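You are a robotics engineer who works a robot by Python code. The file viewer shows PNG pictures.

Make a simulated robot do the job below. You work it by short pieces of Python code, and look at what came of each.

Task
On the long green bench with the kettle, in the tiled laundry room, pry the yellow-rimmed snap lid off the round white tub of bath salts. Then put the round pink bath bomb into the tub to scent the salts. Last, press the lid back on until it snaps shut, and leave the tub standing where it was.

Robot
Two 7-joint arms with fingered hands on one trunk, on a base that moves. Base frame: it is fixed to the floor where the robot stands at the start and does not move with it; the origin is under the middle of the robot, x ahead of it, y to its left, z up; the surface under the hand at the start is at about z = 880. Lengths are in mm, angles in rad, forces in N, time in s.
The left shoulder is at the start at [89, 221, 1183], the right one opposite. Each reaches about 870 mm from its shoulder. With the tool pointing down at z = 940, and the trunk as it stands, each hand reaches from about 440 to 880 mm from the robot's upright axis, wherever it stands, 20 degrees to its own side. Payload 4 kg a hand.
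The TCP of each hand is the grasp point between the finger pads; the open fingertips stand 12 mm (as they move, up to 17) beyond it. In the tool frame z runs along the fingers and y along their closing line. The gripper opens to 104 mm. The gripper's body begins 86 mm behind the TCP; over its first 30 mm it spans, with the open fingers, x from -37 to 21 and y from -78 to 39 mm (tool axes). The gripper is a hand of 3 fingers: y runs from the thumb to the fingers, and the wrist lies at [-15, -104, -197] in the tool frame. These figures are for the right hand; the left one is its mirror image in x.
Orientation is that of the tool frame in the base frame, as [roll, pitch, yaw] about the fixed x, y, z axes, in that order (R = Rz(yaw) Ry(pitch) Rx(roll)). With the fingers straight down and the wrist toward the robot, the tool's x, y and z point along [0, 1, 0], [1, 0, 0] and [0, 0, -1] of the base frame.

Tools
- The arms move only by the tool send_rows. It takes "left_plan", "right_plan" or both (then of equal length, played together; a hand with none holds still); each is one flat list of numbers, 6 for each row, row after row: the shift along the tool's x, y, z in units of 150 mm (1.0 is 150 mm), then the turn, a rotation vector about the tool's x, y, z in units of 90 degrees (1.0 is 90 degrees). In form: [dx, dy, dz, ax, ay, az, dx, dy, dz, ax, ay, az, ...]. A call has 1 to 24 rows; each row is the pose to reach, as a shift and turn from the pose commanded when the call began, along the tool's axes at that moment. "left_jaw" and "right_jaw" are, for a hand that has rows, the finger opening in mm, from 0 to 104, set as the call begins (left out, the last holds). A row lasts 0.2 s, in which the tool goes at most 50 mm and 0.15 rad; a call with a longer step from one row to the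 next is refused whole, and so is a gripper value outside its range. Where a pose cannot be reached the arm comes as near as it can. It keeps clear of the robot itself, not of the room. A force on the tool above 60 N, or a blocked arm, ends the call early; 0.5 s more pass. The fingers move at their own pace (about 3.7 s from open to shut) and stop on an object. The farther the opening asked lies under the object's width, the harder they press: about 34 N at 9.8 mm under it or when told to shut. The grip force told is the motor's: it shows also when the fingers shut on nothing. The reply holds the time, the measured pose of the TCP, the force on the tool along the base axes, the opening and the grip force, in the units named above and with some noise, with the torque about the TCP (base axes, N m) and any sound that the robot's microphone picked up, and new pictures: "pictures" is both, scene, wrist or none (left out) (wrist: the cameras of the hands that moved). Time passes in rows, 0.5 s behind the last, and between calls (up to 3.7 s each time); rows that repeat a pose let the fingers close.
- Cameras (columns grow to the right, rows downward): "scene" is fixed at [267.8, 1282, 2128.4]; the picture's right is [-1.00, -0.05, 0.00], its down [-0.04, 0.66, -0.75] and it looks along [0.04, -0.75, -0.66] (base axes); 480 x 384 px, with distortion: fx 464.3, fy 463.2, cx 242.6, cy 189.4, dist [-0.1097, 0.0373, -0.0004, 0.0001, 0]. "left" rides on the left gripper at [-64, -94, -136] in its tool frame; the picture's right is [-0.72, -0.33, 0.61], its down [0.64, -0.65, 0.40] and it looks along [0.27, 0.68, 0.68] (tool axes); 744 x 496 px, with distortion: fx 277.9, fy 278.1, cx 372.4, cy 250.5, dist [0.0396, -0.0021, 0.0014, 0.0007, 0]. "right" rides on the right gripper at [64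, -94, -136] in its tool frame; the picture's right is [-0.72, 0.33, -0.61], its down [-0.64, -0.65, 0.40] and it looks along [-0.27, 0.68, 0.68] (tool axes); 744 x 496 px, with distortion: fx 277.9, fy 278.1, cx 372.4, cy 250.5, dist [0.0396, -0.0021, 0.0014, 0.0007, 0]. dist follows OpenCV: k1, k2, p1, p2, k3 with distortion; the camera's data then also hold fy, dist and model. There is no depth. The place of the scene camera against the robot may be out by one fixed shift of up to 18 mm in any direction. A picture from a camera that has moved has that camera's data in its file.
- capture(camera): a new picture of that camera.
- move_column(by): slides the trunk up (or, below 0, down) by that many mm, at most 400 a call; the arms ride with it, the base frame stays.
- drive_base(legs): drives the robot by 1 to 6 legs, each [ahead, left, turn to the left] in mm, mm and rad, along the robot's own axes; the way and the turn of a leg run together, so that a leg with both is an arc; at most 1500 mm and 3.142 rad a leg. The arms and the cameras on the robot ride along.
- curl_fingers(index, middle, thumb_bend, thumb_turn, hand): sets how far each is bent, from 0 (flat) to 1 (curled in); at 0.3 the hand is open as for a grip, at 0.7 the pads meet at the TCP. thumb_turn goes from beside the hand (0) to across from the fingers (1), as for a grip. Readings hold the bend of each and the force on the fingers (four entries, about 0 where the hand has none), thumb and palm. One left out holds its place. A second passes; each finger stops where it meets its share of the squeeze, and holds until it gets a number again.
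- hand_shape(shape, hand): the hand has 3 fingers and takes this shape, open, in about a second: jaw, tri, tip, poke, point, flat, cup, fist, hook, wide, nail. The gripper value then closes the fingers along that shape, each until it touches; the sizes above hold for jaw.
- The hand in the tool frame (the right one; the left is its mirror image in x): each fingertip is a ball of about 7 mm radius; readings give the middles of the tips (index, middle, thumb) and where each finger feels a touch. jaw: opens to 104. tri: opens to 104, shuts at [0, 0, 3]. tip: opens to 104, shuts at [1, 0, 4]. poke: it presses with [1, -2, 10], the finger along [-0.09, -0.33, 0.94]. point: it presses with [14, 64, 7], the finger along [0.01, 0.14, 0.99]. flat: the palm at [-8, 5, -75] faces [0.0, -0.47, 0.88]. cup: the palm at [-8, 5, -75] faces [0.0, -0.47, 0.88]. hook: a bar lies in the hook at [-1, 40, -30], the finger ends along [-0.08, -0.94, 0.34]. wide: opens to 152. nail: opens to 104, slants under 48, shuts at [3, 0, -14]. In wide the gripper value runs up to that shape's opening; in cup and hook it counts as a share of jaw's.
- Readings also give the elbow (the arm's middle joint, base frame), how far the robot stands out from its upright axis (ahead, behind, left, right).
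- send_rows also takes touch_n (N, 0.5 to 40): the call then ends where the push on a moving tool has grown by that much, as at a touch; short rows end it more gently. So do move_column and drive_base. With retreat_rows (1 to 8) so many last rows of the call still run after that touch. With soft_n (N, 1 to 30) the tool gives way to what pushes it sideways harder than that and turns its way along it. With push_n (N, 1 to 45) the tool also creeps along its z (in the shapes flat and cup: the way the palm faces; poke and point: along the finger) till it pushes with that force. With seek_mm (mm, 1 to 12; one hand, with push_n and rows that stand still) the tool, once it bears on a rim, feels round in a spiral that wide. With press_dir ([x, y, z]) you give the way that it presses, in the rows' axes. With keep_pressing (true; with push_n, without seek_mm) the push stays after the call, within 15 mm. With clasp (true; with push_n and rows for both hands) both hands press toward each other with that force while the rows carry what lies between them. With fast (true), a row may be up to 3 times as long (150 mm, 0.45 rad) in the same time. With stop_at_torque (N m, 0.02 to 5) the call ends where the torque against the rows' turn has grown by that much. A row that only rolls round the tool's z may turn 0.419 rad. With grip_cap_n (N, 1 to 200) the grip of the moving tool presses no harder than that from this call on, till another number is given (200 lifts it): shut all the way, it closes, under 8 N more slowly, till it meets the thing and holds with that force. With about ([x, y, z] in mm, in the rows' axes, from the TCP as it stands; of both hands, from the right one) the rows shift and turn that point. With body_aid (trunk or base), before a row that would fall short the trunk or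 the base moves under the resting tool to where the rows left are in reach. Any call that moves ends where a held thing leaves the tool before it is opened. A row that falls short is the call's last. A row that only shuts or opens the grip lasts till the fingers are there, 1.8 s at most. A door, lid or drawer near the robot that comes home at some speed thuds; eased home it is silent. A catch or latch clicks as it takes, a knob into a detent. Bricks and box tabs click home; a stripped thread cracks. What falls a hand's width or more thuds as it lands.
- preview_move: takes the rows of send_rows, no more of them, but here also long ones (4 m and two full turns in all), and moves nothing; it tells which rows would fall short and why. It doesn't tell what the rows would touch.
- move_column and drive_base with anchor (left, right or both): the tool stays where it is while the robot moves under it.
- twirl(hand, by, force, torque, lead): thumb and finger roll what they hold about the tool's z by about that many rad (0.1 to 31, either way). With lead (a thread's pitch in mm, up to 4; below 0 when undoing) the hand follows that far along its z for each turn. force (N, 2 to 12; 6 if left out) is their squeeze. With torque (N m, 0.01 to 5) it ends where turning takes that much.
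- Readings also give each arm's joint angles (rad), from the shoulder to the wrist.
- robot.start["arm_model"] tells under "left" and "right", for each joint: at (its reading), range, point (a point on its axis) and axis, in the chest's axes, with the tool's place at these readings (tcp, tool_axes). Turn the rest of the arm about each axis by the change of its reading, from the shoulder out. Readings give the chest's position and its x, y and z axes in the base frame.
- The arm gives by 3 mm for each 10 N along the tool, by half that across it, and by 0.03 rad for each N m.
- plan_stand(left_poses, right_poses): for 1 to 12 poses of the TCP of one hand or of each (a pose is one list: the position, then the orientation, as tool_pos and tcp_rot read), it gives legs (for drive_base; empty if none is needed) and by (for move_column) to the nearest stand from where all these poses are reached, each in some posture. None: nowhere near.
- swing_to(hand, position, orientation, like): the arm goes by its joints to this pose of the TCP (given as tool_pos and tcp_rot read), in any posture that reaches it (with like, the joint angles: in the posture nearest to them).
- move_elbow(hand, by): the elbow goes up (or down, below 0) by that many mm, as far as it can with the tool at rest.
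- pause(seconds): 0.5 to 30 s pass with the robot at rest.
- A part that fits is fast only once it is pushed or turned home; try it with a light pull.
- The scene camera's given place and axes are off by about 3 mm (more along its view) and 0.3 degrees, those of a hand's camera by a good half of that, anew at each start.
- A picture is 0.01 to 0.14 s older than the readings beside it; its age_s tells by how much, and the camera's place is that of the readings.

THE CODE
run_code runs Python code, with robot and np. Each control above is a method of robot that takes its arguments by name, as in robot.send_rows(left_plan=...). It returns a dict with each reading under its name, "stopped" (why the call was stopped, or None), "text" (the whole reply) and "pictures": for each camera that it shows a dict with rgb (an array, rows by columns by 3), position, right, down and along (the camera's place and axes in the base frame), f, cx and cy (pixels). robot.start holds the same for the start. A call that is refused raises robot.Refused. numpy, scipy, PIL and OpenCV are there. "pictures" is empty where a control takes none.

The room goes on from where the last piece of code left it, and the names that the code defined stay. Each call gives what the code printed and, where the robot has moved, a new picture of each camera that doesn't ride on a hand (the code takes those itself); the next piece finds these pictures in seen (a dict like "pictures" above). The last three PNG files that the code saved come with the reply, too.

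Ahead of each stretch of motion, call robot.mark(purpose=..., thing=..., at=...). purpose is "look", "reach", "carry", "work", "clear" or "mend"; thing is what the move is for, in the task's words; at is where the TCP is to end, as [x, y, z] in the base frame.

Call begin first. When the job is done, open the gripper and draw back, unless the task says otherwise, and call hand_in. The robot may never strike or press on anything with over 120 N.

Request:
begin()

```text
The code runs in /workdir/runs/start0.
clock: 0.0
left_tool_pos: [547.2, 282.8, 1231.0]
left_tcp_rot: [-3.14, 0.0, 1.572]
left_force: [-0.3, 1.2, 0.8]
left_ft_torque: [0.01, 0.0, -0.01]
left_grip_width: 103.6
left_grasp_force: 0.0
left_shape: jaw
left_bend: [0.3, 0.3, 0.3, 0.97]
left_finger forces: [0.0, 0.0, 0.0, 0.1, 0.0, 0.0]
left_fingertips: [[-6.0, 58.2, 2.7], [10.5, 59.4, 4.4], [0.4, -59.4, 1.6]]
left_joint angles: [1.162, 1.168, -0.253, 1.838, 1.251, -1.911, 0.681]
left_elbow: [293.8, 464.4, 1199.9]
right_tool_pos: [539.6, -193.6, 1255.1]
right_tcp_rot: [-3.142, 0.002, 1.57]
right_force: [-0.4, 0.6, -0.2]
right_ft_torque: [0.01, -0.01, 0.02]
right_grip_width: 103.7
right_grasp_force: 0.1
right_shape: jaw
right_bend: [0.3, 0.3, 0.3, 0.97]
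right_finger forces: [0.1, 0.0, 0.0, 0.0, 0.0, 0.0]
right_fingertips: [[6.1, 57.5, 3.0], [-10.8, 59.1, 4.3], [0.6, -59.0, 2.3]]
right_joint angles: [1.686, 1.302, -0.913, 1.866, 1.515, -1.655, 0.953]
right_elbow: [279.9, -453.2, 1307.2]
trunk travel left (down, up): [-586.0, 354.0]
robot x, y, heading: [2.9, 0.9, -0.001]
stands out: [624.0, 306.0, 548.0, 522.0]
chest position: [2.4, -0.0, 1170.1]
chest axes: [[1.0, 0.0, -0.0026], [0.0, 1.0, -0.0003], [0.0026, 0.0003, 1.0]]
at 0 s; pictures: scene
```

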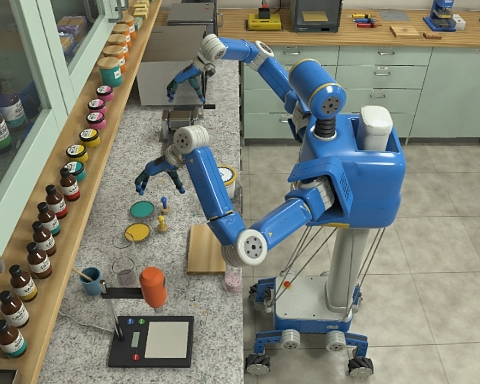

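```python
from PIL import Image
import cv2
print(robot.start.keys())
print(robot.start['arm_model'])
def save(p,name,s=1):
    im=Image.fromarray(p['rgb'])
    if s!=1: im=im.resize((int(im.width*s),int(im.height*s)),Image.LANCZOS)
    im.save(name)
P={}
for c in ['scene','left','right']:
    r=robot.capture(camera=c)
    P[c]=r['pictures'][c]
    print({k:v for k,v in P[c].items() if k!='rgb'})
save(P['scene'],'scene.png',3);save(P['left'],'left.png',2);save(P['right'],'right.png',2)
```

```text
dict_keys(['stopped', 'text', 'clock', 'left_tool_pos', 'left_tcp_rot', 'left_force', 'left_ft_torque', 'left_grip_width', 'left_grasp_force', 'left_shape', 'left_bend', 'left_finger forces', 'left_fingertips', 'left_joint angles', 'left_elbow', 'right_tool_pos', 'right_tcp_rot', 'right_force', 'right_ft_torque', 'right_grip_width', 'right_grasp_force', 'right_shape', 'right_bend', 'right_finger forces', 'right_fingertips', 'right_joint angles', 'right_elbow', 'trunk travel left (down, up)', 'robot x, y, heading', 'stands out', 'chest position', 'chest axes', 'pictures', 'arm_model'])
{'left': {'at': [1.16187, 1.16745, -0.2522, 1.8387, 1.25123, -1.91166, 0.68085], 'range': [[-1.15192, 2.96706], [-0.40143, 2.56563], [-2.56563, 2.56563], [0.03491, 2.51327], [-2.86234, 2.86234], [-2.00713, 2.00713], [-3.00197, 3.00197]], 'point': [[67.0, 154.7, 1.1], [86.0, 221.0, 13.1], [142.9, 298.2, 11.3], [292.6, 466.6, 29.0], [353.2, 426.0, 106.9], [436.0, 296.9, 261.2], [469.3, 296.9, 217.4]], 'axis': [[0.0008, -0.9553, -0.2958], [0.3953, -0.2714, 0.8775], [-0.5935, -0.8046, 0.0185], [0.5802, -0.4437, -0.683], [-0.3808, 0.5935, -0.7091], [-0.5012, -0.7769, -0.3812], [-0.6051, -0.0003, 0.7961]], 'slides': [False, False, False, False, False, False, False], 'tcp': [541.3, 281.8, 64.4], 'tool_axes':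 [[0.0, 1.0, 0.0004], [1.0, 0.0, 0.0041], [0.0041, 0.0004, -1.0]]}, 'right': {'at': [1.68599, 1.30149, -0.91316, 1.86506, 1.5146, -1.65405, 0.95295], 'range': [[-1.15192, 2.96706], [-0.40143, 2.56563], [-2.56563, 2.56563], [0.03491, 2.51327], [-2.86234, 2.86234], [-2.00713, 2.00713], [-3.00197, 3.00197]], 'point': [[67.0, -155.3, 1.0], [87.5, -218.5, 23.1], [138.8, -294.0, 52.8], [276.3, -451.9, 137.9], [338.8, -386.1, 194.0], [428.1, -209.5, 284.6], [461.4, -209.5, 240.9]], 'axis': [[-0.0008, -0.9554, 0.2953], [0.1173, -0.2933, -0.9488], [0.5346, -0.7865, 0.3092], [-0.6044, -0.1001, 0.7904], [0.4102, 0.8113, 0.4165], [0.6479, -0.5807, 0.493], [0.6055, -0.0001, -0.7959]], 'slides': [False, False, False, False, False, False, False], 'tcp': [533.4, -194.4, 87.9], 'tool_axes': [[0.0014, 1.0, 0.0009], [1.0, -0.0014, 0.0046], [0.0046, 0.0009, -1.0]]}}
{'position': array([ 267.8, 1282. , 2128.4]), 'right': array([-0.9986, -0.0534,  0.    ]), 'down': array([-0.0355,  0.6632, -0.7476]), 'along': array([ 0.0399, -0.7465, -0.6641]), 'f': 464.3, 'cx': 242.6, 'cy': 189.4, 'fy': 463.2, 'dist': array([-1.097e-01,  3.730e-02, -4.000e-04,  1.000e-04,  0.000e+00]), 'model': 'radial', 'age_s': 0.129}
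{'position': array([ 452.6,  218.1, 1367.8]), 'right': array([-0.3275, -0.7186, -0.6134]), 'down': array([-0.6521,  0.6417, -0.4037]), 'along': array([ 0.6837,  0.2678, -0.6788]), 'f': 277.9, 'cx': 372.4, 'cy': 250.5, 'fy': 278.1, 'dist': array([ 0.0396, -0.0021,  0.0014,  0.0007,  0.    ]), 'model': 'radial', 'age_s': 0.119}
{'position': array([ 447.1, -129.1, 1389.7]), 'right': array([ 0.3252, -0.7196,  0.6135]), 'down': array([-0.6548, -0.6394, -0.403 ]), 'along': array([ 0.6822, -0.2707, -0.6792]), 'f': 277.9, 'cx': 372.4, 'cy': 250.5, 'fy': 278.1, 'dist': array([ 0.0396, -0.0021,  0.0014,  0.0007,  0.    ]), 'model': 'radial', 'age_s': 0.122}
at 0 s; pictures: scene.png, left.png, right.png
```

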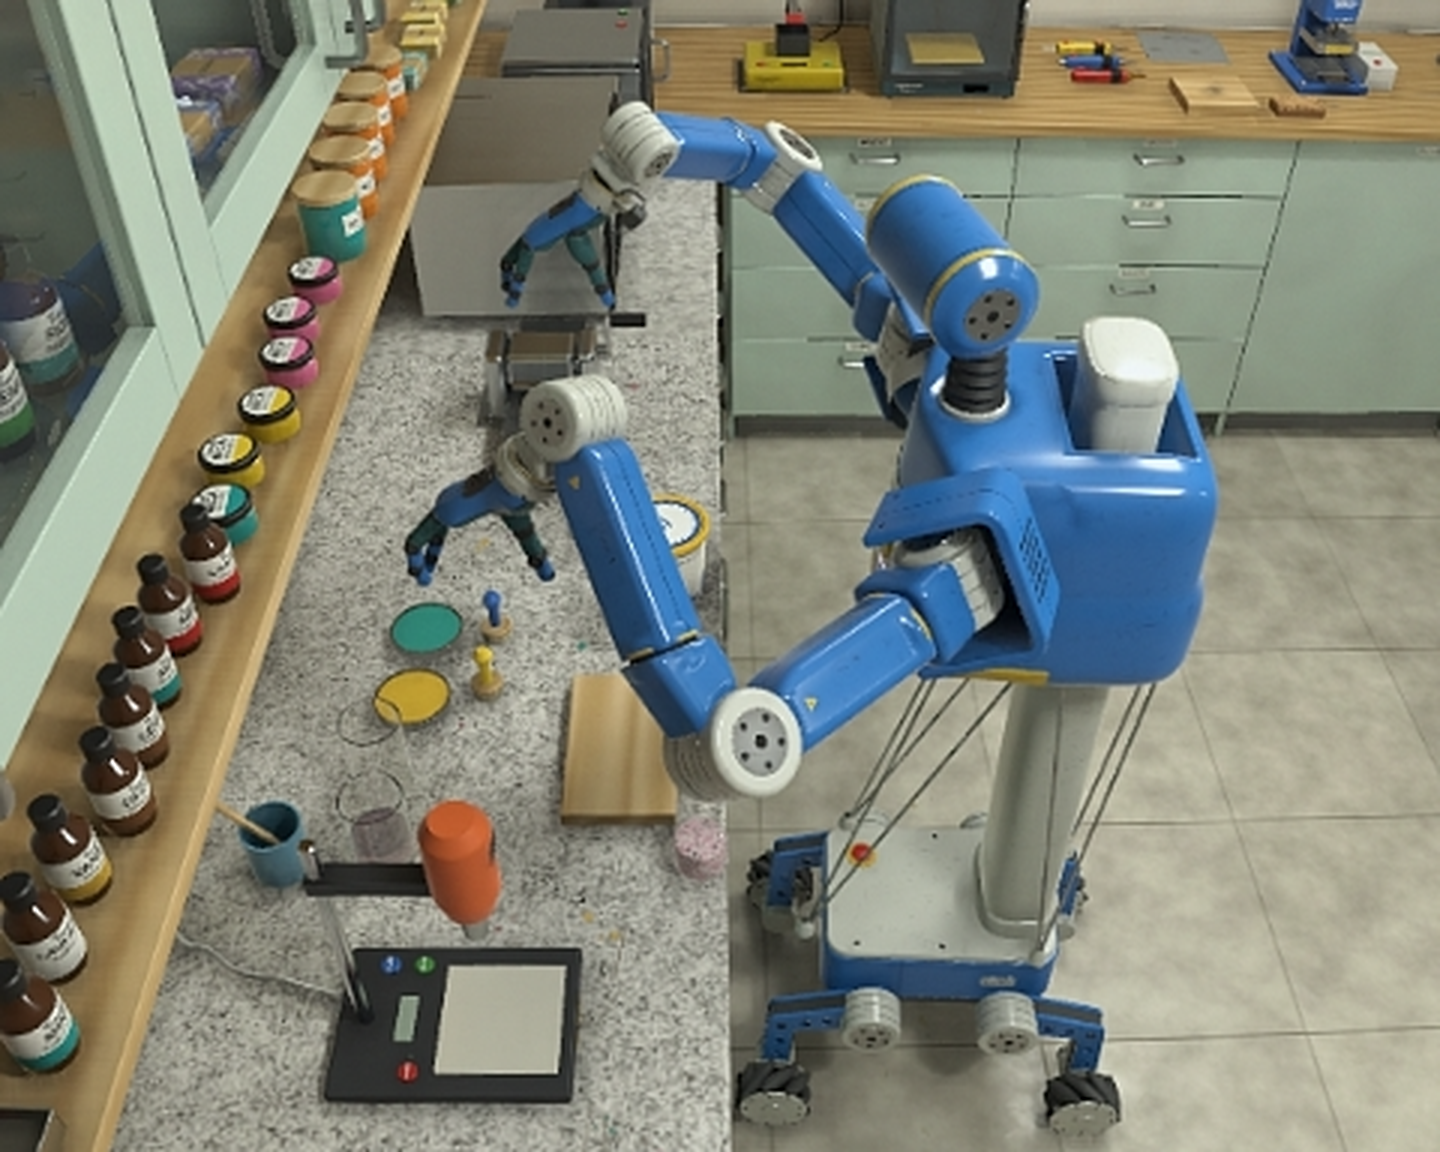

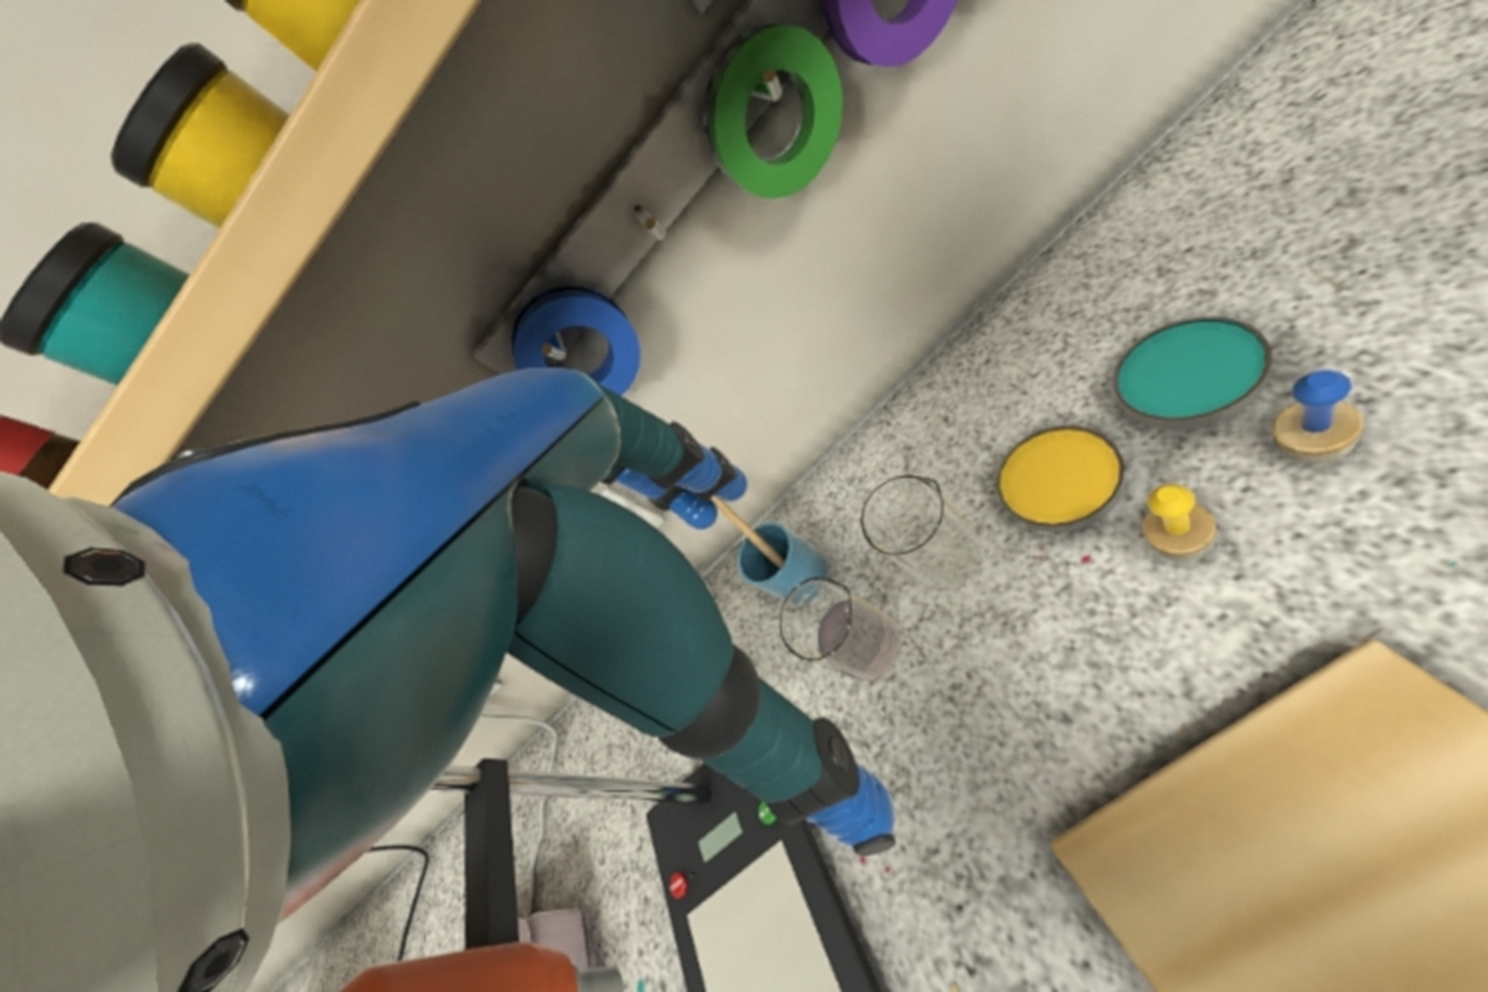

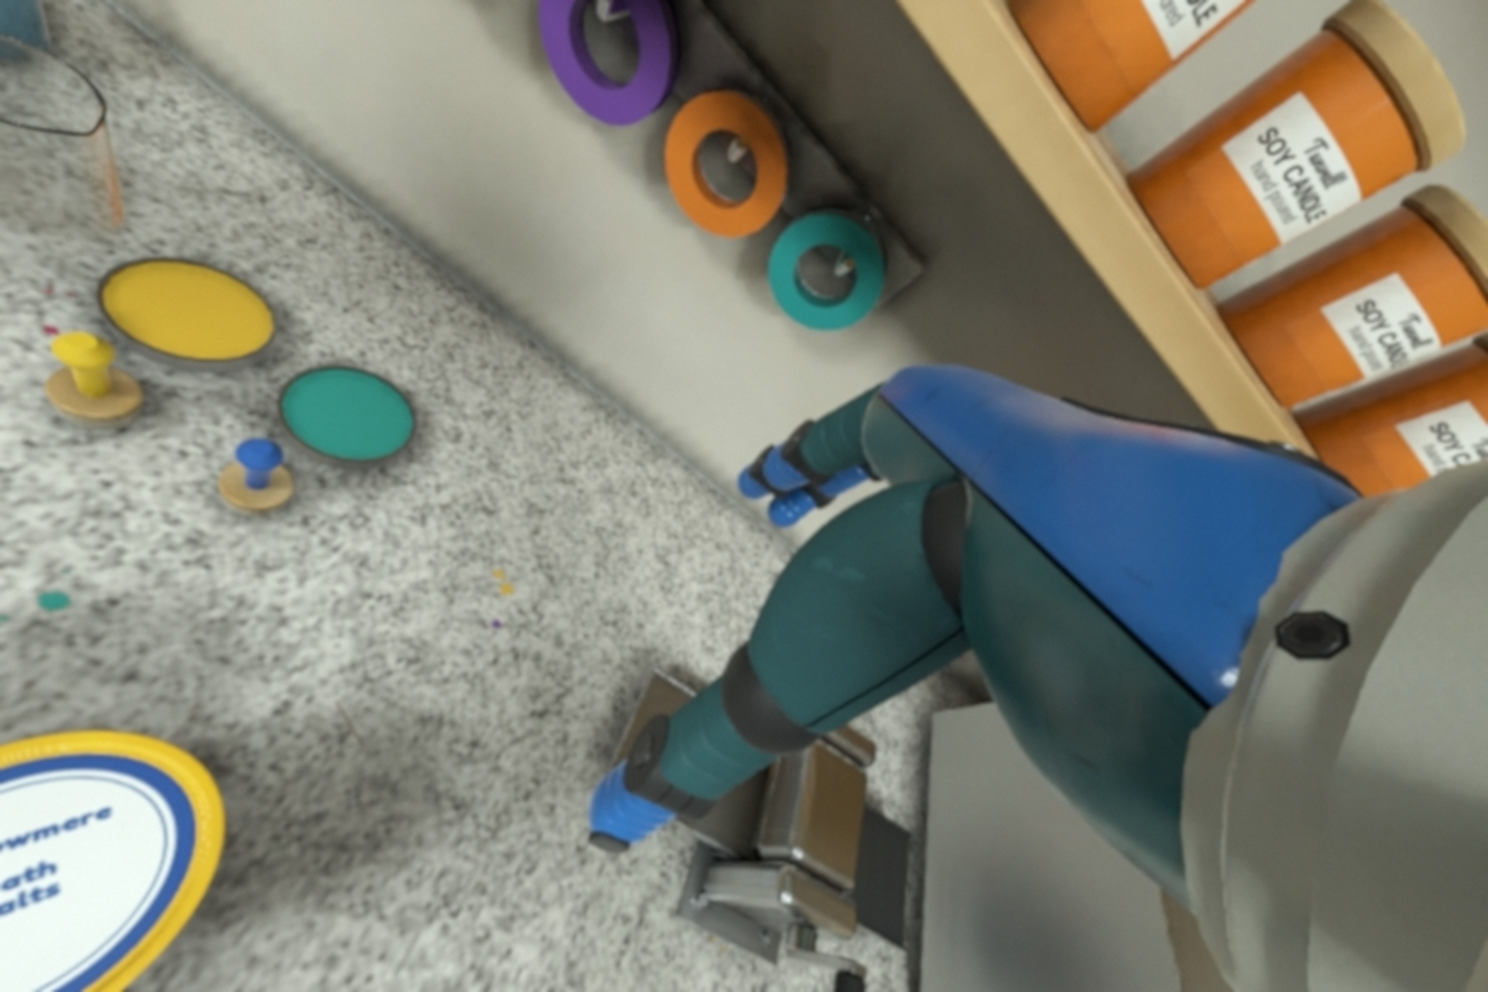

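```python
from scipy.spatial.transform import Rotation as Rot
def K(p): return np.array([[p['f'],0,p['cx']],[0,p['fy'],p['cy']],[0,0,1]])
def Rc(p): return np.stack([p['right'],p['down'],p['along']],1)
def ray(p,uv):
    uv=np.array(uv,float).reshape(-1,1,2)
    n=cv2.undistortPointsIter(uv,K(p),np.array(p['dist']),None,None,(3,100,1e-9)).reshape(-1,2)
    d=np.c_[n,np.ones(len(n))]@Rc(p).T
    return d/np.linalg.norm(d,axis=1,keepdims=True)
def atz(p,uv,z):
    d=ray(p,uv); o=np.array(p['position'])
    return o+d*((z-o[2])/d[:,2])[:,None]
def proj(p,X):
    X=np.array(X,float).reshape(-1,3)
    c=(X-np.array(p['position']))@Rc(p)
    uv,_=cv2.projectPoints(c,np.zeros(3),np.zeros(3),K(p),np.array(p['dist']))
    return uv.reshape(-1,2)
def tri(obs):
    A=np.zeros((3,3));b=np.zeros(3)
    for p,uv in obs:
        d=ray(p,uv)[0];M=np.eye(3)-np.outer(d,d);A+=M;b+=M@np.array(p['position'])
    X=np.linalg.solve(A,b)
    return X,[np.round(proj(p,X)[0]-uv,1) for p,uv in obs]
def crop(p,box,s,name):
    im=Image.fromarray(p['rgb']).crop(box); im=im.resize((im.width*s,im.height*s),Image.BICUBIC); im.save(name)
crop(P['scene'],(195,150,255,210),16,'a.png')
crop(P['scene'],(180,215,260,305),12,'b.png')
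crop(P['right'],(0,340,160,496),6,'c.png')
print(tri([(P['scene'],(426/3,627/3)),(P['left'],(1191/2,369/2)),(P['right'],(347/2,413/2))]))
print(tri([(P['scene'],(582/3,646/3)),(P['left'],(1450/2,565/2)),(P['right'],(54/2,600/2))]))
print(tri([(P['scene'],(582/3,646/3)),(P['right'],(54/2,600/2))]))
print(tri([(P['left'],(1086/2,559/2)),(P['right'],(50/2,329/2))]))
```

```text
(array([714.33912748,  26.36057096, 893.40151166]), [array([ 2. , -0.2]), array([-5.7,  1.5]), array([3.8, 0.1])])
(array([519.84016067,  37.86908656, 877.21332697]), [array([0.1, 0.5]), array([10.8,  2.9]), array([ 5.7, -5.8])])
(array([516.3342249 ,  35.97014384, 877.91121569]), [array([1. , 0.1]), array([ 3.8, -2.8])])
(array([638.18814949, 173.5290071 , 885.54887647]), [array([-0.1, -0.1]), array([-0.1,  0.1])])
at 0 s; pictures: a.png, b.png, c.png
```

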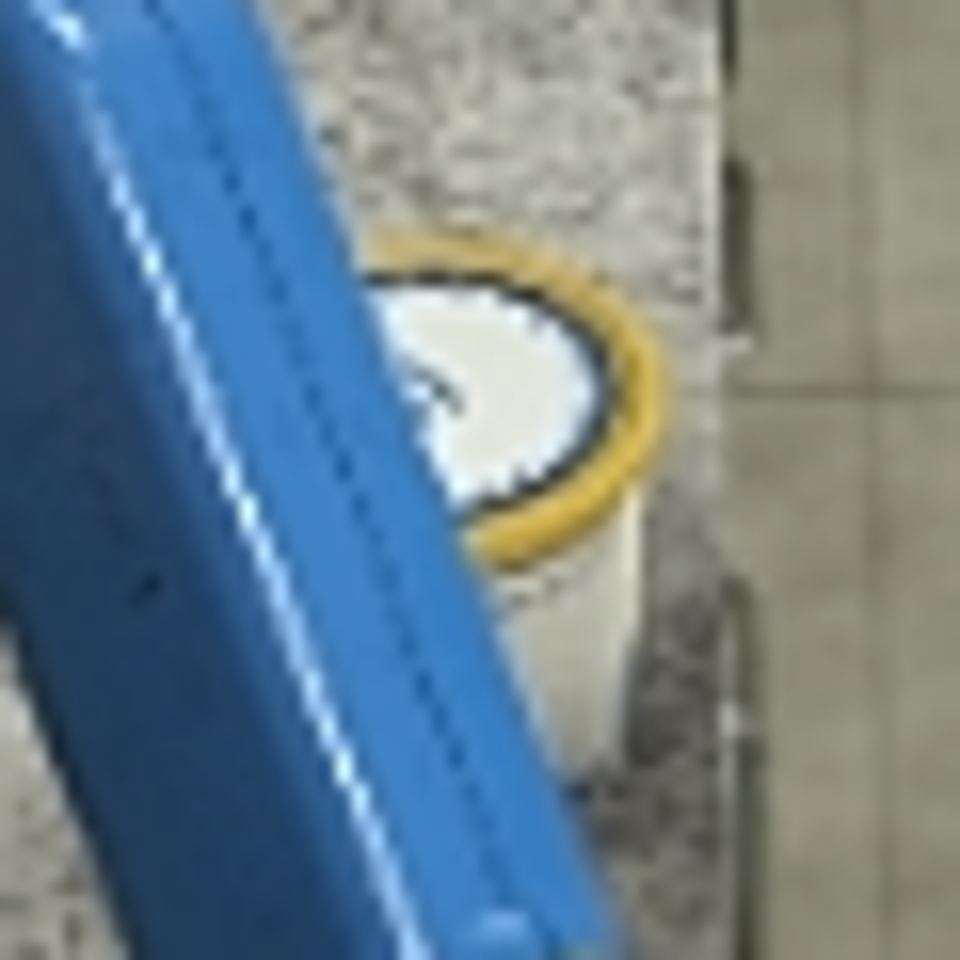

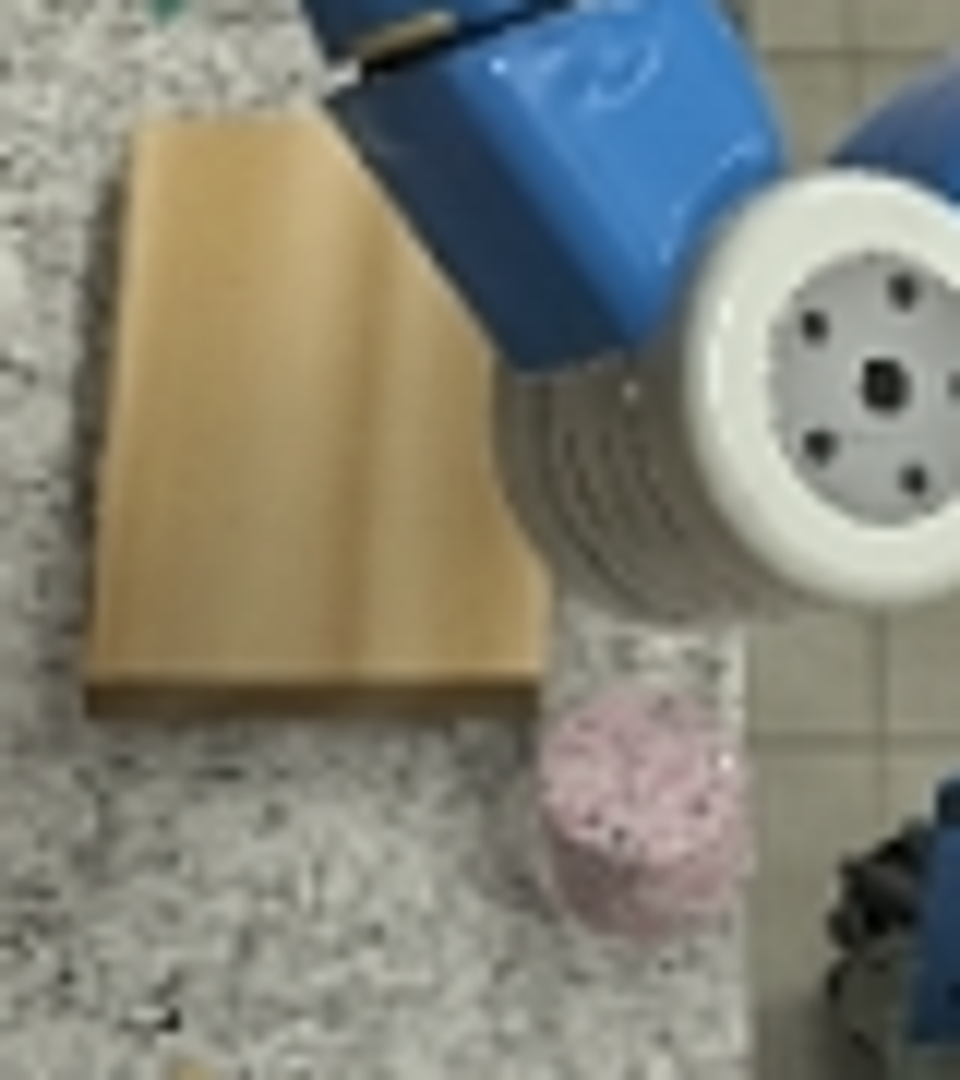

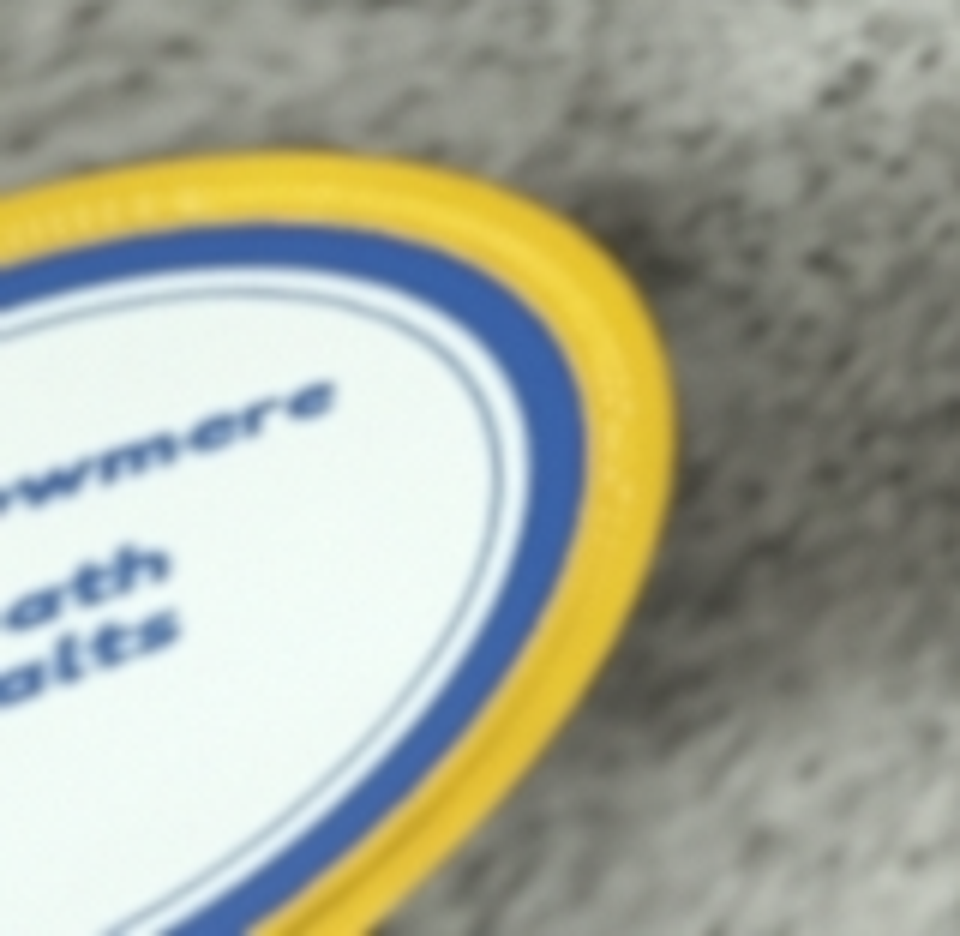

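```python
from scipy.optimize import least_squares
S=P['scene'];L=P['left'];R_=P['right']
def h(u,v,s): return ((u+.5)/s-.5,(v+.5)/s-.5)
pts=[]
for l,r,s in [((1191,369),(347,413),(426,627)),((1450,565),(54,600),(582,646)),((1061,476),(187,311),(411,697)),((1322,385),(259,452),(491,599)),((1172,497),(83,348),(484,655))]:
    X,e=tri([(L,h(*l,2)),(R_,h(*r,2))]);print(X.round(1),e,proj(S,X)[0]-h(*s,3)); pts.append((X,h(*s,3)))
def T(r,hand):
    return np.array(r[hand+'_tool_pos'],float),Rot.from_euler('xyz',r[hand+'_tcp_rot']).as_matrix()
for hand in['left','right']:
    p,Rm=T(robot.start,hand)
    tips=p+np.array(robot.start[hand+'_fingertips'])@Rm.T
    print(hand,tips.round(0),(proj(S,tips)*3+1).round(0))
for z in [880,900,920]:
    print(z,atz(S,[(180+640/12,215+772/12),(180+540/12,215+772/12),(180+742/12,215+772/12),(180+640/12,215+940/12),(180+745/12,215+1000/12),(195+722/16,150+100/16)],z).round(0))
```

```text
[703.8  26.  906.5] [array([0.1, 0.1]), array([ 0.1, -0.1])] [ 4.60937562 -2.30983514]
[520.6  38.7 871. ] [array([8. , 4.8]), array([ 6.9, -4.9])] [0.29464848 2.16954878]
[695.9 142.5 905.4] [array([0.3, 0.3]), array([ 0.4, -0.2])] [ 5.20705836 -3.31262492]
[619.9  19.9 954. ] [array([0.2, 0.1]), array([ 0.1, -0.1])] [ 3.4892511  -2.37776361]
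[614.  117.2 953.9] [array([0.2, 0.2]), array([ 0.3, -0.1])] [ 2.74563123 -2.7329785 ]
left [[ 605.  277. 1228.]
 [ 607.  293. 1227.]
 [ 488.  283. 1229.]] [[440. 563.]
 [436. 576.]
 [558. 571.]]
right [[ 597. -188. 1252.]
 [ 599. -204. 1251.]
 [ 481. -193. 1253.]] [[524. 299.]
 [525. 293.]
 [619. 298.]]
880 [[ 349.  332.  880.]
 [ 377.  334.  880.]
 [ 321.  331.  880.]
 [ 346.  389.  880.]
 [ 316.  407.  880.]
 [ 365. -341.  880.]]
900 [[ 348.  348.  900.]
 [ 375.  349.  900.]
 [ 320.  346.  900.]
 [ 344.  403.  900.]
 [ 315.  421.  900.]
 [ 364. -315.  900.]]
920 [[ 347.  363.  920.]
 [ 374.  364.  920.]
 [ 319.  361.  920.]
 [ 343.  418.  920.]
 [ 315.  435.  920.]
 [ 362. -289.  920.]]
at 0 s; pictures: none, as the robot has not moved
```

```python
crop(S,(125,165,195,205),16,'a.png')
crop(S,(155,75,225,115),16,'b.png')
crop(S,(115,190,205,250),12,'c.png')
```

```text
at 0 s; pictures: a.png, b.png, c.png
```

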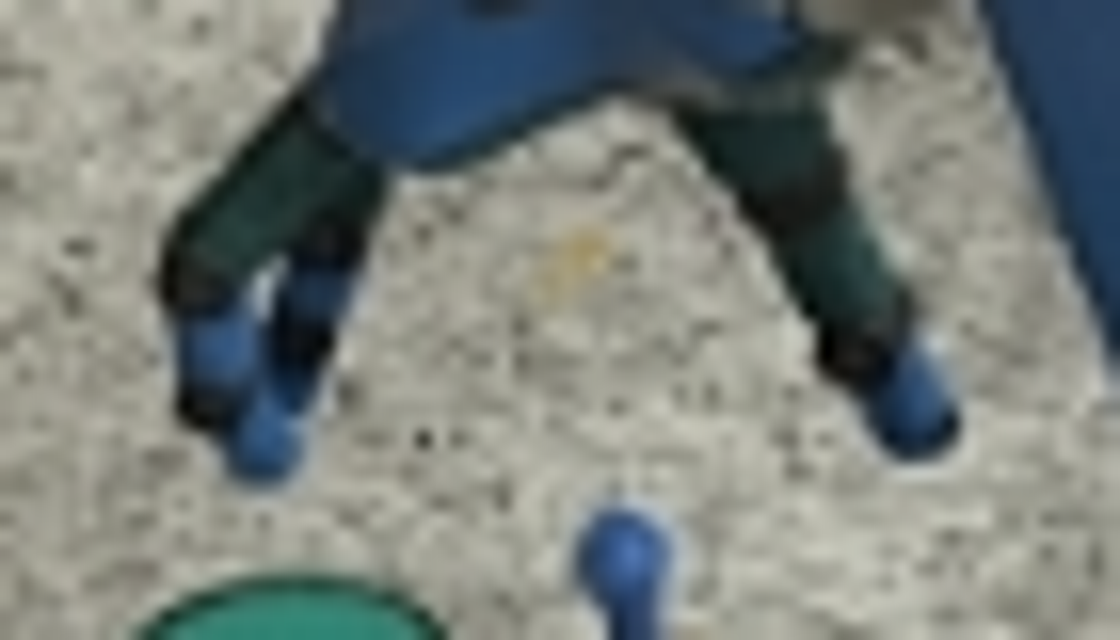

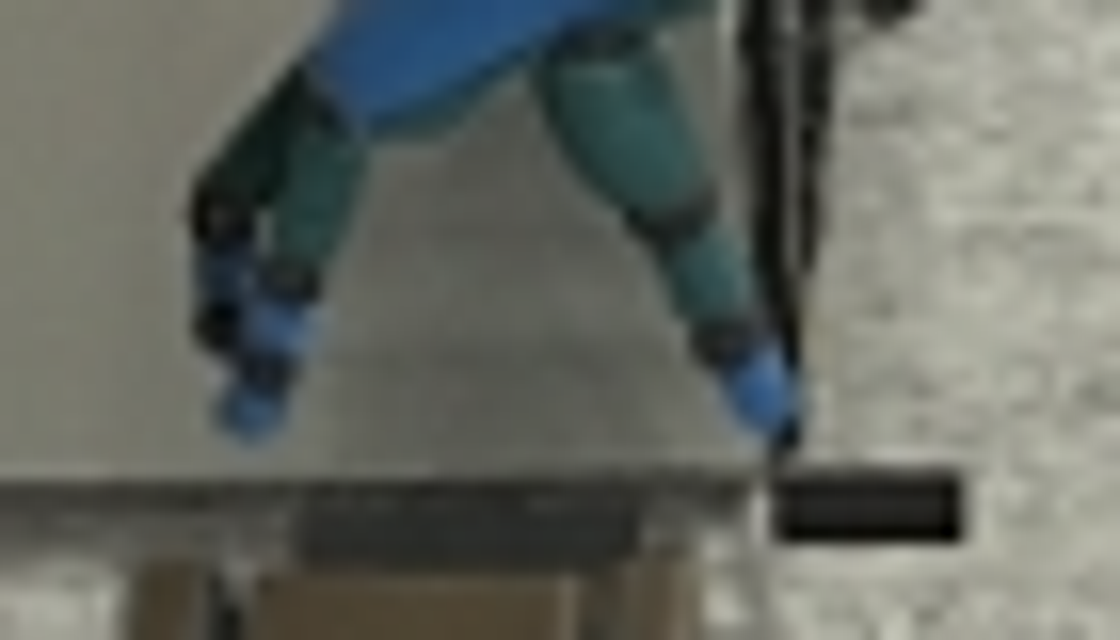

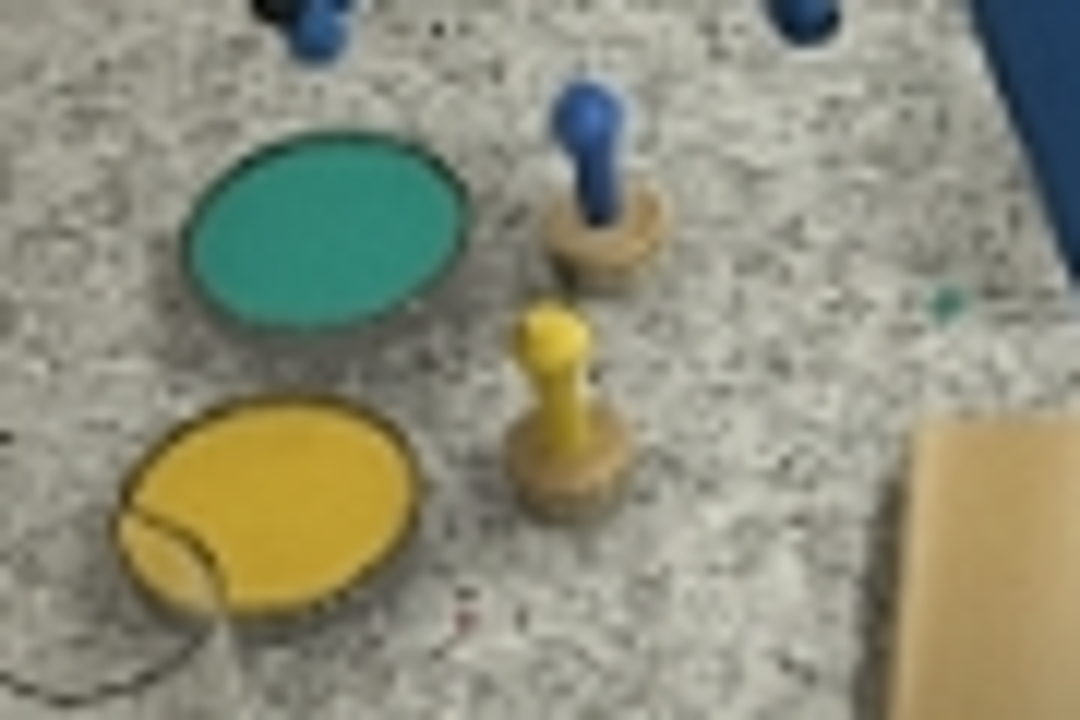

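```python
def cp(box,s,u,v): return (box[0]+(u+.5)/s-.5, box[1]+(v+.5)/s-.5)
cal=[([607,293,1227],cp((125,165),16,262,447)),([488,283,1229],cp((125,165),16,917,420)),
([597,-188,1252],cp((155,75),16,250,408)),([481,-193,1253],cp((155,75),16,775,410)),
(pts[0][0],cp((115,190),12,326,232)),(pts[2][0],cp((115,190),12,268,508)),(pts[3][0],cp((115,190),12,588,118)),(pts[4][0],cp((115,190),12,552,340)),([638.2,173.5,885.5],cp((115,190),12,464,618))]
def shifted(p,d):
    q=dict(p);q['position']=np.array(p['position'])+d;return q
f=lambda d:np.r_[np.concatenate([proj(shifted(S,d),X)[0]-uv for X,uv in cal]),d/30]
o=least_squares(f,np.zeros(3));print(o.x,o.fun.round(1))
SH=o.x;S2=shifted(S,SH)
print(tri([(S2,cp((115,190),12,946,302)),(R_,h(54,600,2))]))
print(tri([(S2,cp((125,165),16,585,250)),(R_,h(507,589,2))]))
# lid: blue/yellow boundary
rp=[cp((0,340),6,*q) for q in [(0,268),(120,236),(280,222),(420,241),(520,296),(575,380),(586,470),(566,580),(510,690),(420,792),(330,870),(250,930)]]
sp=[cp((195,150),16,*q) for q in [(380,268),(450,266),(520,282),(590,325),(622,390),(600,455),(540,505),(470,530)]]
def circ_res(x,obs):
    out=[]
    for p,uv,w in obs:
        X=atz(p,uv,x[2]);out.append(w*(np.linalg.norm(X[:,:2]-x[:2],axis=1)-x[3]))
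    return np.concatenate(out)
o=least_squares(circ_res,[400,-50,980,50],args=([(R_,rp,1),(S2,sp,.3)],));print(o.x,o.fun.round(1))
rp2=[cp((0,340),6,*q) for q in [(0,200),(130,165),(290,149),(440,168),(560,218),(645,308),(678,430),(655,560),(590,680),(500,800),(370,930)]]
print(np.linalg.norm(atz(R_,rp2,o.x[2]-2)[:,:2]-o.x[:2],axis=1))
for z in [880,900,920,930]:
    print(z,atz(S2,[cp((180,215),12,*q) for q in [(640,772),(540,772),(742,772),(640,940),(745,1000)]]+[cp((195,150),16,722,100),cp((195,150),16,570,785)]],z).round(0))
```

```text
Traceback (most recent call last):
  File "code5", line 25
    print(z,atz(S2,[cp((180,215),12,*q) for q in [(640,772),(540,772),(742,772),(640,940),(745,1000)]]+[cp((195,150),16,722,100),cp((195,150),16,570,785)]],z).round(0))
                                                                                                                                                          ^
SyntaxError: closing parenthesis ']' does not match opening parenthesis '('
at 0 s; pictures: none, as the robot has not moved
```

```python
def cp(box,s,u,v): return (box[0]+(u+.5)/s-.5, box[1]+(v+.5)/s-.5)
cal=[([607,293,1227],cp((125,165),16,262,447)),([488,283,1229],cp((125,165),16,917,420)),
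([597,-188,1252],cp((155,75),16,250,408)),([481,-193,1253],cp((155,75),16,775,410)),
(pts[0][0],cp((115,190),12,326,232)),(pts[2][0],cp((115,190),12,268,508)),(pts[3][0],cp((115,190),12,588,118)),(pts[4][0],cp((115,190),12,552,340)),([638.2,173.5,885.5],cp((115,190),12,464,618))]
def shifted(p,d):
    q=dict(p);q['position']=np.array(p['position'])+d;return q
f=lambda d:np.r_[np.concatenate([proj(shifted(S,d),X)[0]-uv for X,uv in cal]),d/30]
o=least_squares(f,np.zeros(3));print(o.x,o.fun.round(1))
SH=o.x;S2=shifted(S,SH)
print(tri([(S2,cp((115,190),12,946,302)),(R_,h(54,600,2))]))
print(tri([(S2,cp((125,165),16,585,250)),(R_,h(507,589,2))]))
rp=[cp((0,340),6,*q) for q in [(0,268),(120,236),(280,222),(420,241),(520,296),(575,380),(586,470),(566,580),(510,690),(420,792),(330,870),(250,930)]]
sp=[cp((195,150),16,*q) for q in [(380,268),(450,266),(520,282),(590,325),(622,390),(600,455),(540,505),(470,530)]]
def circ_res(x,obs):
    out=[]
    for p,uv,w in obs:
        X=atz(p,uv,x[2]);out.append(w*(np.linalg.norm(X[:,:2]-x[:2],axis=1)-x[3]))
    return np.concatenate(out)
o=least_squares(circ_res,[400,-50,980,50],args=([(R_,rp,1),(S2,sp,.3)],));print(o.x,o.fun.round(1))
rp2=[cp((0,340),6,*q) for q in [(0,200),(130,165),(290,149),(440,168),(560,218),(645,308),(678,430),(655,560),(590,680),(500,800),(370,930)]]
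print(np.linalg.norm(atz(R_,rp2,o.x[2]-2)[:,:2]-o.x[:2],axis=1))
uu=[cp((180,215),12,*q) for q in [(640,772),(540,772),(742,772),(640,940),(745,1000)]]+[cp((195,150),16,722,100),cp((195,150),16,570,785)]
for z in [880,900,920,930]:
    print(z,atz(S2,uu,z).round(0).tolist())
```

```text
[ -8.91003503 -18.26853239  -7.72001396] [-0.8  1.1 -0.6  1.4  0.8 -0.1 -0.2 -0.4  1.  -0.8  1.2 -1.1 -0.2 -0.7
 -0.4 -0.6 -0.3  0.6 -0.3 -0.6 -0.3]
(array([510.81031555,  32.47021093, 888.58934732]), [array([-0.1, -0. ]), array([-0.2,  0.2])])
(array([ 669.28911869, -161.29931661,  887.45694081]), [array([0.2, 0.1]), array([ 0.4, -0.3])])
[413.69129253 -83.15367006 995.30988814  47.84925013] [-0.3 -0.  -0.1  0.1  0.  -0.2 -0.3  0.4  0.8  0.1 -0.6 -0.8  0.6  0.5
  0.3  0.   0.   0.1  0.5  0.8]
[56.94964955 57.6367749  57.74435042 57.23215334 57.06201248 56.93883616
 57.26311062 57.44848165 56.76205583 56.73813364 56.97611291]
880 [[342.0, 318.0, 880.0], [369.0, 320.0, 880.0], [314.0, 317.0, 880.0], [338.0, 375.0, 880.0], [309.0, 392.0, 880.0], [358.0, -352.0, 880.0], [379.0, -74.0, 880.0]]
900 [[340.0, 333.0, 900.0], [368.0, 335.0, 900.0], [313.0, 332.0, 900.0], [337.0, 389.0, 900.0], [308.0, 406.0, 900.0], [357.0, -326.0, 900.0], [377.0, -52.0, 900.0]]
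920 [[339.0, 349.0, 920.0], [366.0, 350.0, 920.0], [312.0, 347.0, 920.0], [335.0, 403.0, 920.0], [307.0, 421.0, 920.0], [355.0, -300.0, 920.0], [376.0, -31.0, 920.0]]
930 [[338.0, 356.0, 930.0], [365.0, 358.0, 930.0], [311.0, 355.0, 930.0], [335.0, 410.0, 930.0], [307.0, 428.0, 930.0], [354.0, -287.0, 930.0], [375.0, -20.0, 930.0]]
at 0 s; pictures: none, as the robot has not moved
```

```python
AM=robot.start['arm_model']
def fk(hand,q,chest):
    m=AM[hand];cpos,cax=chest
    Rm=np.eye(3);t=np.zeros(3);pts_=[]
    for i in range(7):
        a=np.array(m['axis'][i]);a=a/np.linalg.norm(a);p=np.array(m['point'][i])
        pts_.append(Rm@p+t)
        Ri=Rot.from_rotvec(a*(q[i]-m['at'][i])).as_matrix()
        t=t+Rm@(p-Ri@p);Rm=Rm@Ri
    C=np.array(cax).T
    tcp=Rm@np.array(m['tcp'])+t;Rt=Rm@np.array(m['tool_axes']).T
    return C@tcp+cpos,C@Rt,np.array(pts_)@C.T+cpos
def ik(hand,p,Rm,q0,chest,w=3):
    rg=np.array(AM[hand]['range'])
    def f(q):
        a,b,_=fk(hand,q,chest)
        return np.r_[a-p,300*Rot.from_matrix(b@Rm.T).as_rotvec(),w*(q-q0)]
    o=least_squares(f,np.clip(q0,rg[:,0]+1e-3,rg[:,1]-1e-3),bounds=(rg[:,0],rg[:,1]))
    return o.x,np.linalg.norm(o.fun[:6])
def Rdown(yaw):  # tool y along heading yaw (deg)
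    a=np.radians(yaw);y=np.array([np.cos(a),np.sin(a),0]);z=np.array([0,0,-1.]);return np.stack([np.cross(y,z),y,z],1)
def Rside(yaw,tilt):  # left hand, tool y along heading yaw; z to the right of it, tilted down
    a=np.radians(yaw);t=np.radians(tilt);y=np.array([np.cos(a),np.sin(a),0]);z=np.array([np.sin(a)*np.cos(t),-np.cos(a)*np.cos(t),-np.sin(t)]);return np.stack([np.cross(y,z),y,z],1)
def eul(Rm): return Rot.from_matrix(Rm).as_euler('xyz').tolist()
st=robot.start
for back,up in [(0,0),(150,0),(200,0),(200,-80)]:
    ch=(np.array(st['chest position'])+[-back,0,up],st['chest axes'])
    print('back',back,up)
    for hand,p,Rm,n in [('left',[414,-83,930],Rside(0,12),'hold0'),('left',[414,-83,930],Rside(20,12),'hold20'),('left',[414,-83,930],Rside(35,12),'hold35'),('left',[339,353,905],Rdown(0),'bomb'),('left',[414,-83,1000],Rdown(-30),'drop'),('right',[414,-83,985],Rdown(20),'lid20'),('right',[414,-83,985],Rdown(0),'lid0')]:
        q,e=ik(hand,np.array(p,float),Rm,np.array(st[hand+'_joint angles']),ch)
        _,_,pp=fk(hand,q,ch);print(' ',n,q.round(2),round(e,1),'elbow',pp[3].round(),'wrist',pp[5].round())
r=robot.plan_stand(left_poses=[[414,-83,930]+eul(Rside(20,12)),[339,353,905]+eul(Rdown(0)),[414,-83,1000]+eul(Rdown(-30)),[414,-83,1060]+eul(Rdown(-30))],right_poses=[[414,-83,985]+eul(Rdown(20)),[414,-83,1085]+eul(Rdown(20))])
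print(r['text'])
```

```text
back 0 0
  hold0 [-0.14  0.19 -0.53  2.2   0.69 -0.68  0.91] 0.1 elbow [ 49. 272. 854.] wrist [310. 113. 956.]
  hold20 [-0.46 -0.11 -0.63  2.26  0.17 -0.57  0.97] 0.2 elbow [-45. 166. 875.] wrist [249.  66. 956.]
  hold35 [ 0.28  0.43 -1.24  2.25 -0.86 -1.25  2.62] 0.2 elbow [173. 328. 884.] wrist [216.  18. 956.]
  bomb [-1.15  1.57  0.68  2.51  0.77 -0.75  1.01] 5.0 elbow [ -10.  534. 1224.] wrist [ 239.  372. 1101.]
  drop [ 1.11  0.41 -0.92  2.21  0.74 -1.79  1.11] 0.1 elbow [ 383.  270. 1063.] wrist [ 331.  -18. 1197.]
  lid20 [ 0.82  0.89 -0.7   2.51  0.84 -1.71  1.08] 1.3 elbow [ 302. -429. 1061.] wrist [ 323. -132. 1182.]
  lid0 [ 1.1   0.92 -0.99  2.51  0.86 -1.83  1.61] 0.7 elbow [ 340. -413. 1127.] wrist [ 310.  -98. 1182.]
back 150 0
  hold0 [ 0.27  0.17 -0.39  1.76  0.95 -0.65  0.81] 0.1 elbow [ 37. 261. 873.] wrist [310. 113. 956.]
  hold20 [ 0.04 -0.15 -0.36  1.89  0.29 -0.62  1.05] 0.1 elbow [-40. 166. 858.] wrist [249.  66. 956.]
  hold35 [-0.13 -0.4  -0.4   1.89 -0.21 -0.5   1.22] 0.2 elbow [-88.  89. 880.] wrist [216.  18. 956.]
  bomb [ 0.03  1.08  0.    2.17  0.84 -1.3   0.55] 0.1 elbow [ -44.  507. 1022.] wrist [ 235.  368. 1102.]
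  drop [ 1.15  0.41 -0.83  1.73  0.79 -1.51  0.75] 0.0 elbow [ 240.  268. 1081.] wrist [ 331.  -18. 1197.]
  lid20 [ 1.27  1.03 -1.15  2.02  1.03 -1.19  0.99] 0.0 elbow [ 187. -425. 1180.] wrist [ 321. -133. 1182.]
  lid0 [ 1.32  0.95 -1.19  2.02  0.93 -1.43  1.38] 0.0 elbow [ 205. -402. 1183.] wrist [ 310.  -98. 1182.]
back 200 0
  hold0 [ 0.41  0.16 -0.36  1.57  1.07 -0.62  0.71] 0.1 elbow [ 28. 254. 890.] wrist [310. 113. 956.]
  hold20 [ 0.19 -0.15 -0.27  1.73  0.35 -0.59  1.03] 0.1 elbow [-43. 166. 867.] wrist [249.  66. 956.]
  hold35 [ 0.05 -0.4  -0.27  1.75 -0.18 -0.5   1.24] 0.2 elbow [-88.  92. 881.] wrist [216.  18. 956.]
  bomb [ 0.23  1.15 -0.2   2.01  0.88 -1.22  0.58] 0.1 elbow [ -48.  511. 1048.] wrist [ 235.  368. 1102.]
  drop [ 1.2   0.38 -0.81  1.53  0.81 -1.42  0.63] 0.0 elbow [ 195.  253. 1091.] wrist [ 331.  -18. 1197.]
  lid20 [ 1.3   0.96 -1.16  1.82  1.08 -1.13  0.87] 0.0 elbow [ 152. -406. 1179.] wrist [ 321. -133. 1182.]
  lid0 [ 1.35  0.9  -1.2   1.83  0.95 -1.35  1.27] 0.0 elbow [ 165. -385. 1183.] wrist [ 310.  -98. 1182.]
back 200 -80
  hold0 [ 0.49  0.18 -0.32  1.71  0.92 -0.76  0.97] 0.1 elbow [ 53. 256. 825.] wrist [310. 113. 956.]
  hold20 [ 0.33 -0.06 -0.32  1.87  0.21 -0.78  1.32] 0.1 elbow [ -2. 188. 797.] wrist [249.  66. 956.]
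  hold35 [ 0.34 -0.02 -0.52  1.9  -0.35 -0.87  1.88] 0.2 elbow [  1. 196. 797.] wrist [216.  18. 956.]
  bomb [ 0.33  1.17 -0.07  2.04  0.99 -1.42  0.55] 0.1 elbow [-28. 512. 985.] wrist [ 235.  368. 1102.]
  drop [ 1.34  0.39 -0.74  1.5   0.91 -1.53  0.61] 0.0 elbow [ 206.  244. 1058.] wrist [ 331.  -18. 1197.]
  lid20 [ 1.42  0.99 -1.09  1.79  1.23 -1.24  0.81] 0.0 elbow [ 153. -403. 1137.] wrist [ 321. -133. 1182.]
  lid0 [ 1.48  0.93 -1.15  1.81  1.1  -1.43  1.21] 0.0 elbow [ 165. -383. 1146.] wrist [ 310.  -98. 1182.]
legs: []
by: 100.0
at 0 s; pictures: scene
```

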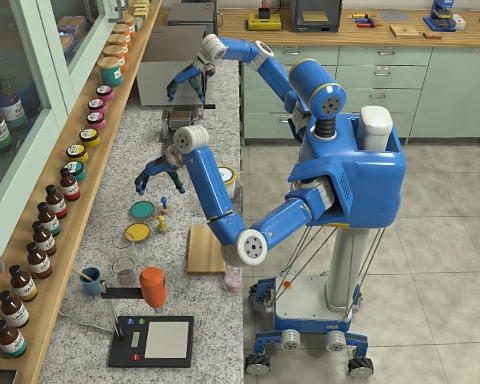

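```python
robot.mark(purpose='reach',thing='tub of bath salts',at=[350,-194,1255])
r=robot.drive_base(legs=[[-190,0,0]]);print(r['text']);cur=r
def caps(*cs):
    return [robot.capture(camera=c)['pictures'][c] for c in cs]
S1,L1,R1=caps('scene','left','right')
crop(S1,(180,130,300,310),6,'a.png');save(L1,'left.png',2);save(R1,'right.png',2)
```

```text
clock: 2.2
left_tool_pos: [358.3, 280.8, 1231.3]
left_tcp_rot: [-3.139, 0.001, 1.568]
left_force: [-0.3, 0.5, -0.6]
left_ft_torque: [-0.05, 0.01, -0.01]
left_grip_width: 103.6
left_grasp_force: 0.1
left_shape: jaw
left_bend: [0.3, 0.3, 0.3, 0.97]
left_finger forces: [0.0, 0.1, 0.0, 0.0, 0.0, 0.1]
left_fingertips: [[-6.0, 58.2, 2.7], [10.5, 59.4, 4.4], [0.4, -59.4, 1.6]]
left_joint angles: [1.164, 1.168, -0.253, 1.838, 1.251, -1.913, 0.681]
left_elbow: [104.1, 469.5, 1199.3]
right_tool_pos: [347.9, -196.3, 1254.4]
right_tcp_rot: [-3.14, 0.0, 1.565]
right_force: [1.3, 0.7, 0.8]
right_ft_torque: [-0.01, 0.02, 0.02]
right_grip_width: 103.8
right_grasp_force: 0.0
right_shape: jaw
right_bend: [0.3, 0.3, 0.3, 0.97]
right_finger forces: [0.0, 0.1, 0.0, 0.1, 0.0, 0.1]
right_fingertips: [[6.1, 57.5, 3.0], [-10.8, 59.1, 4.3], [0.6, -59.0, 2.3]]
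right_joint angles: [1.686, 1.302, -0.913, 1.864, 1.515, -1.655, 0.951]
right_elbow: [86.6, -451.4, 1308.5]
trunk travel left (down, up): [-586.0, 354.0]
robot x, y, heading: [-187.9, -2.1, -0.004]
stands out: [624.0, 311.0, 548.0, 522.0]
chest position: [-187.1, -0.3, 1170.6]
chest axes: [[1.0, -0.0044, -0.003], [0.0044, 1.0, -0.0003], [0.003, 0.0003, 1.0]]
at 2 s; pictures: scene, a.png, left.png, right.png
```

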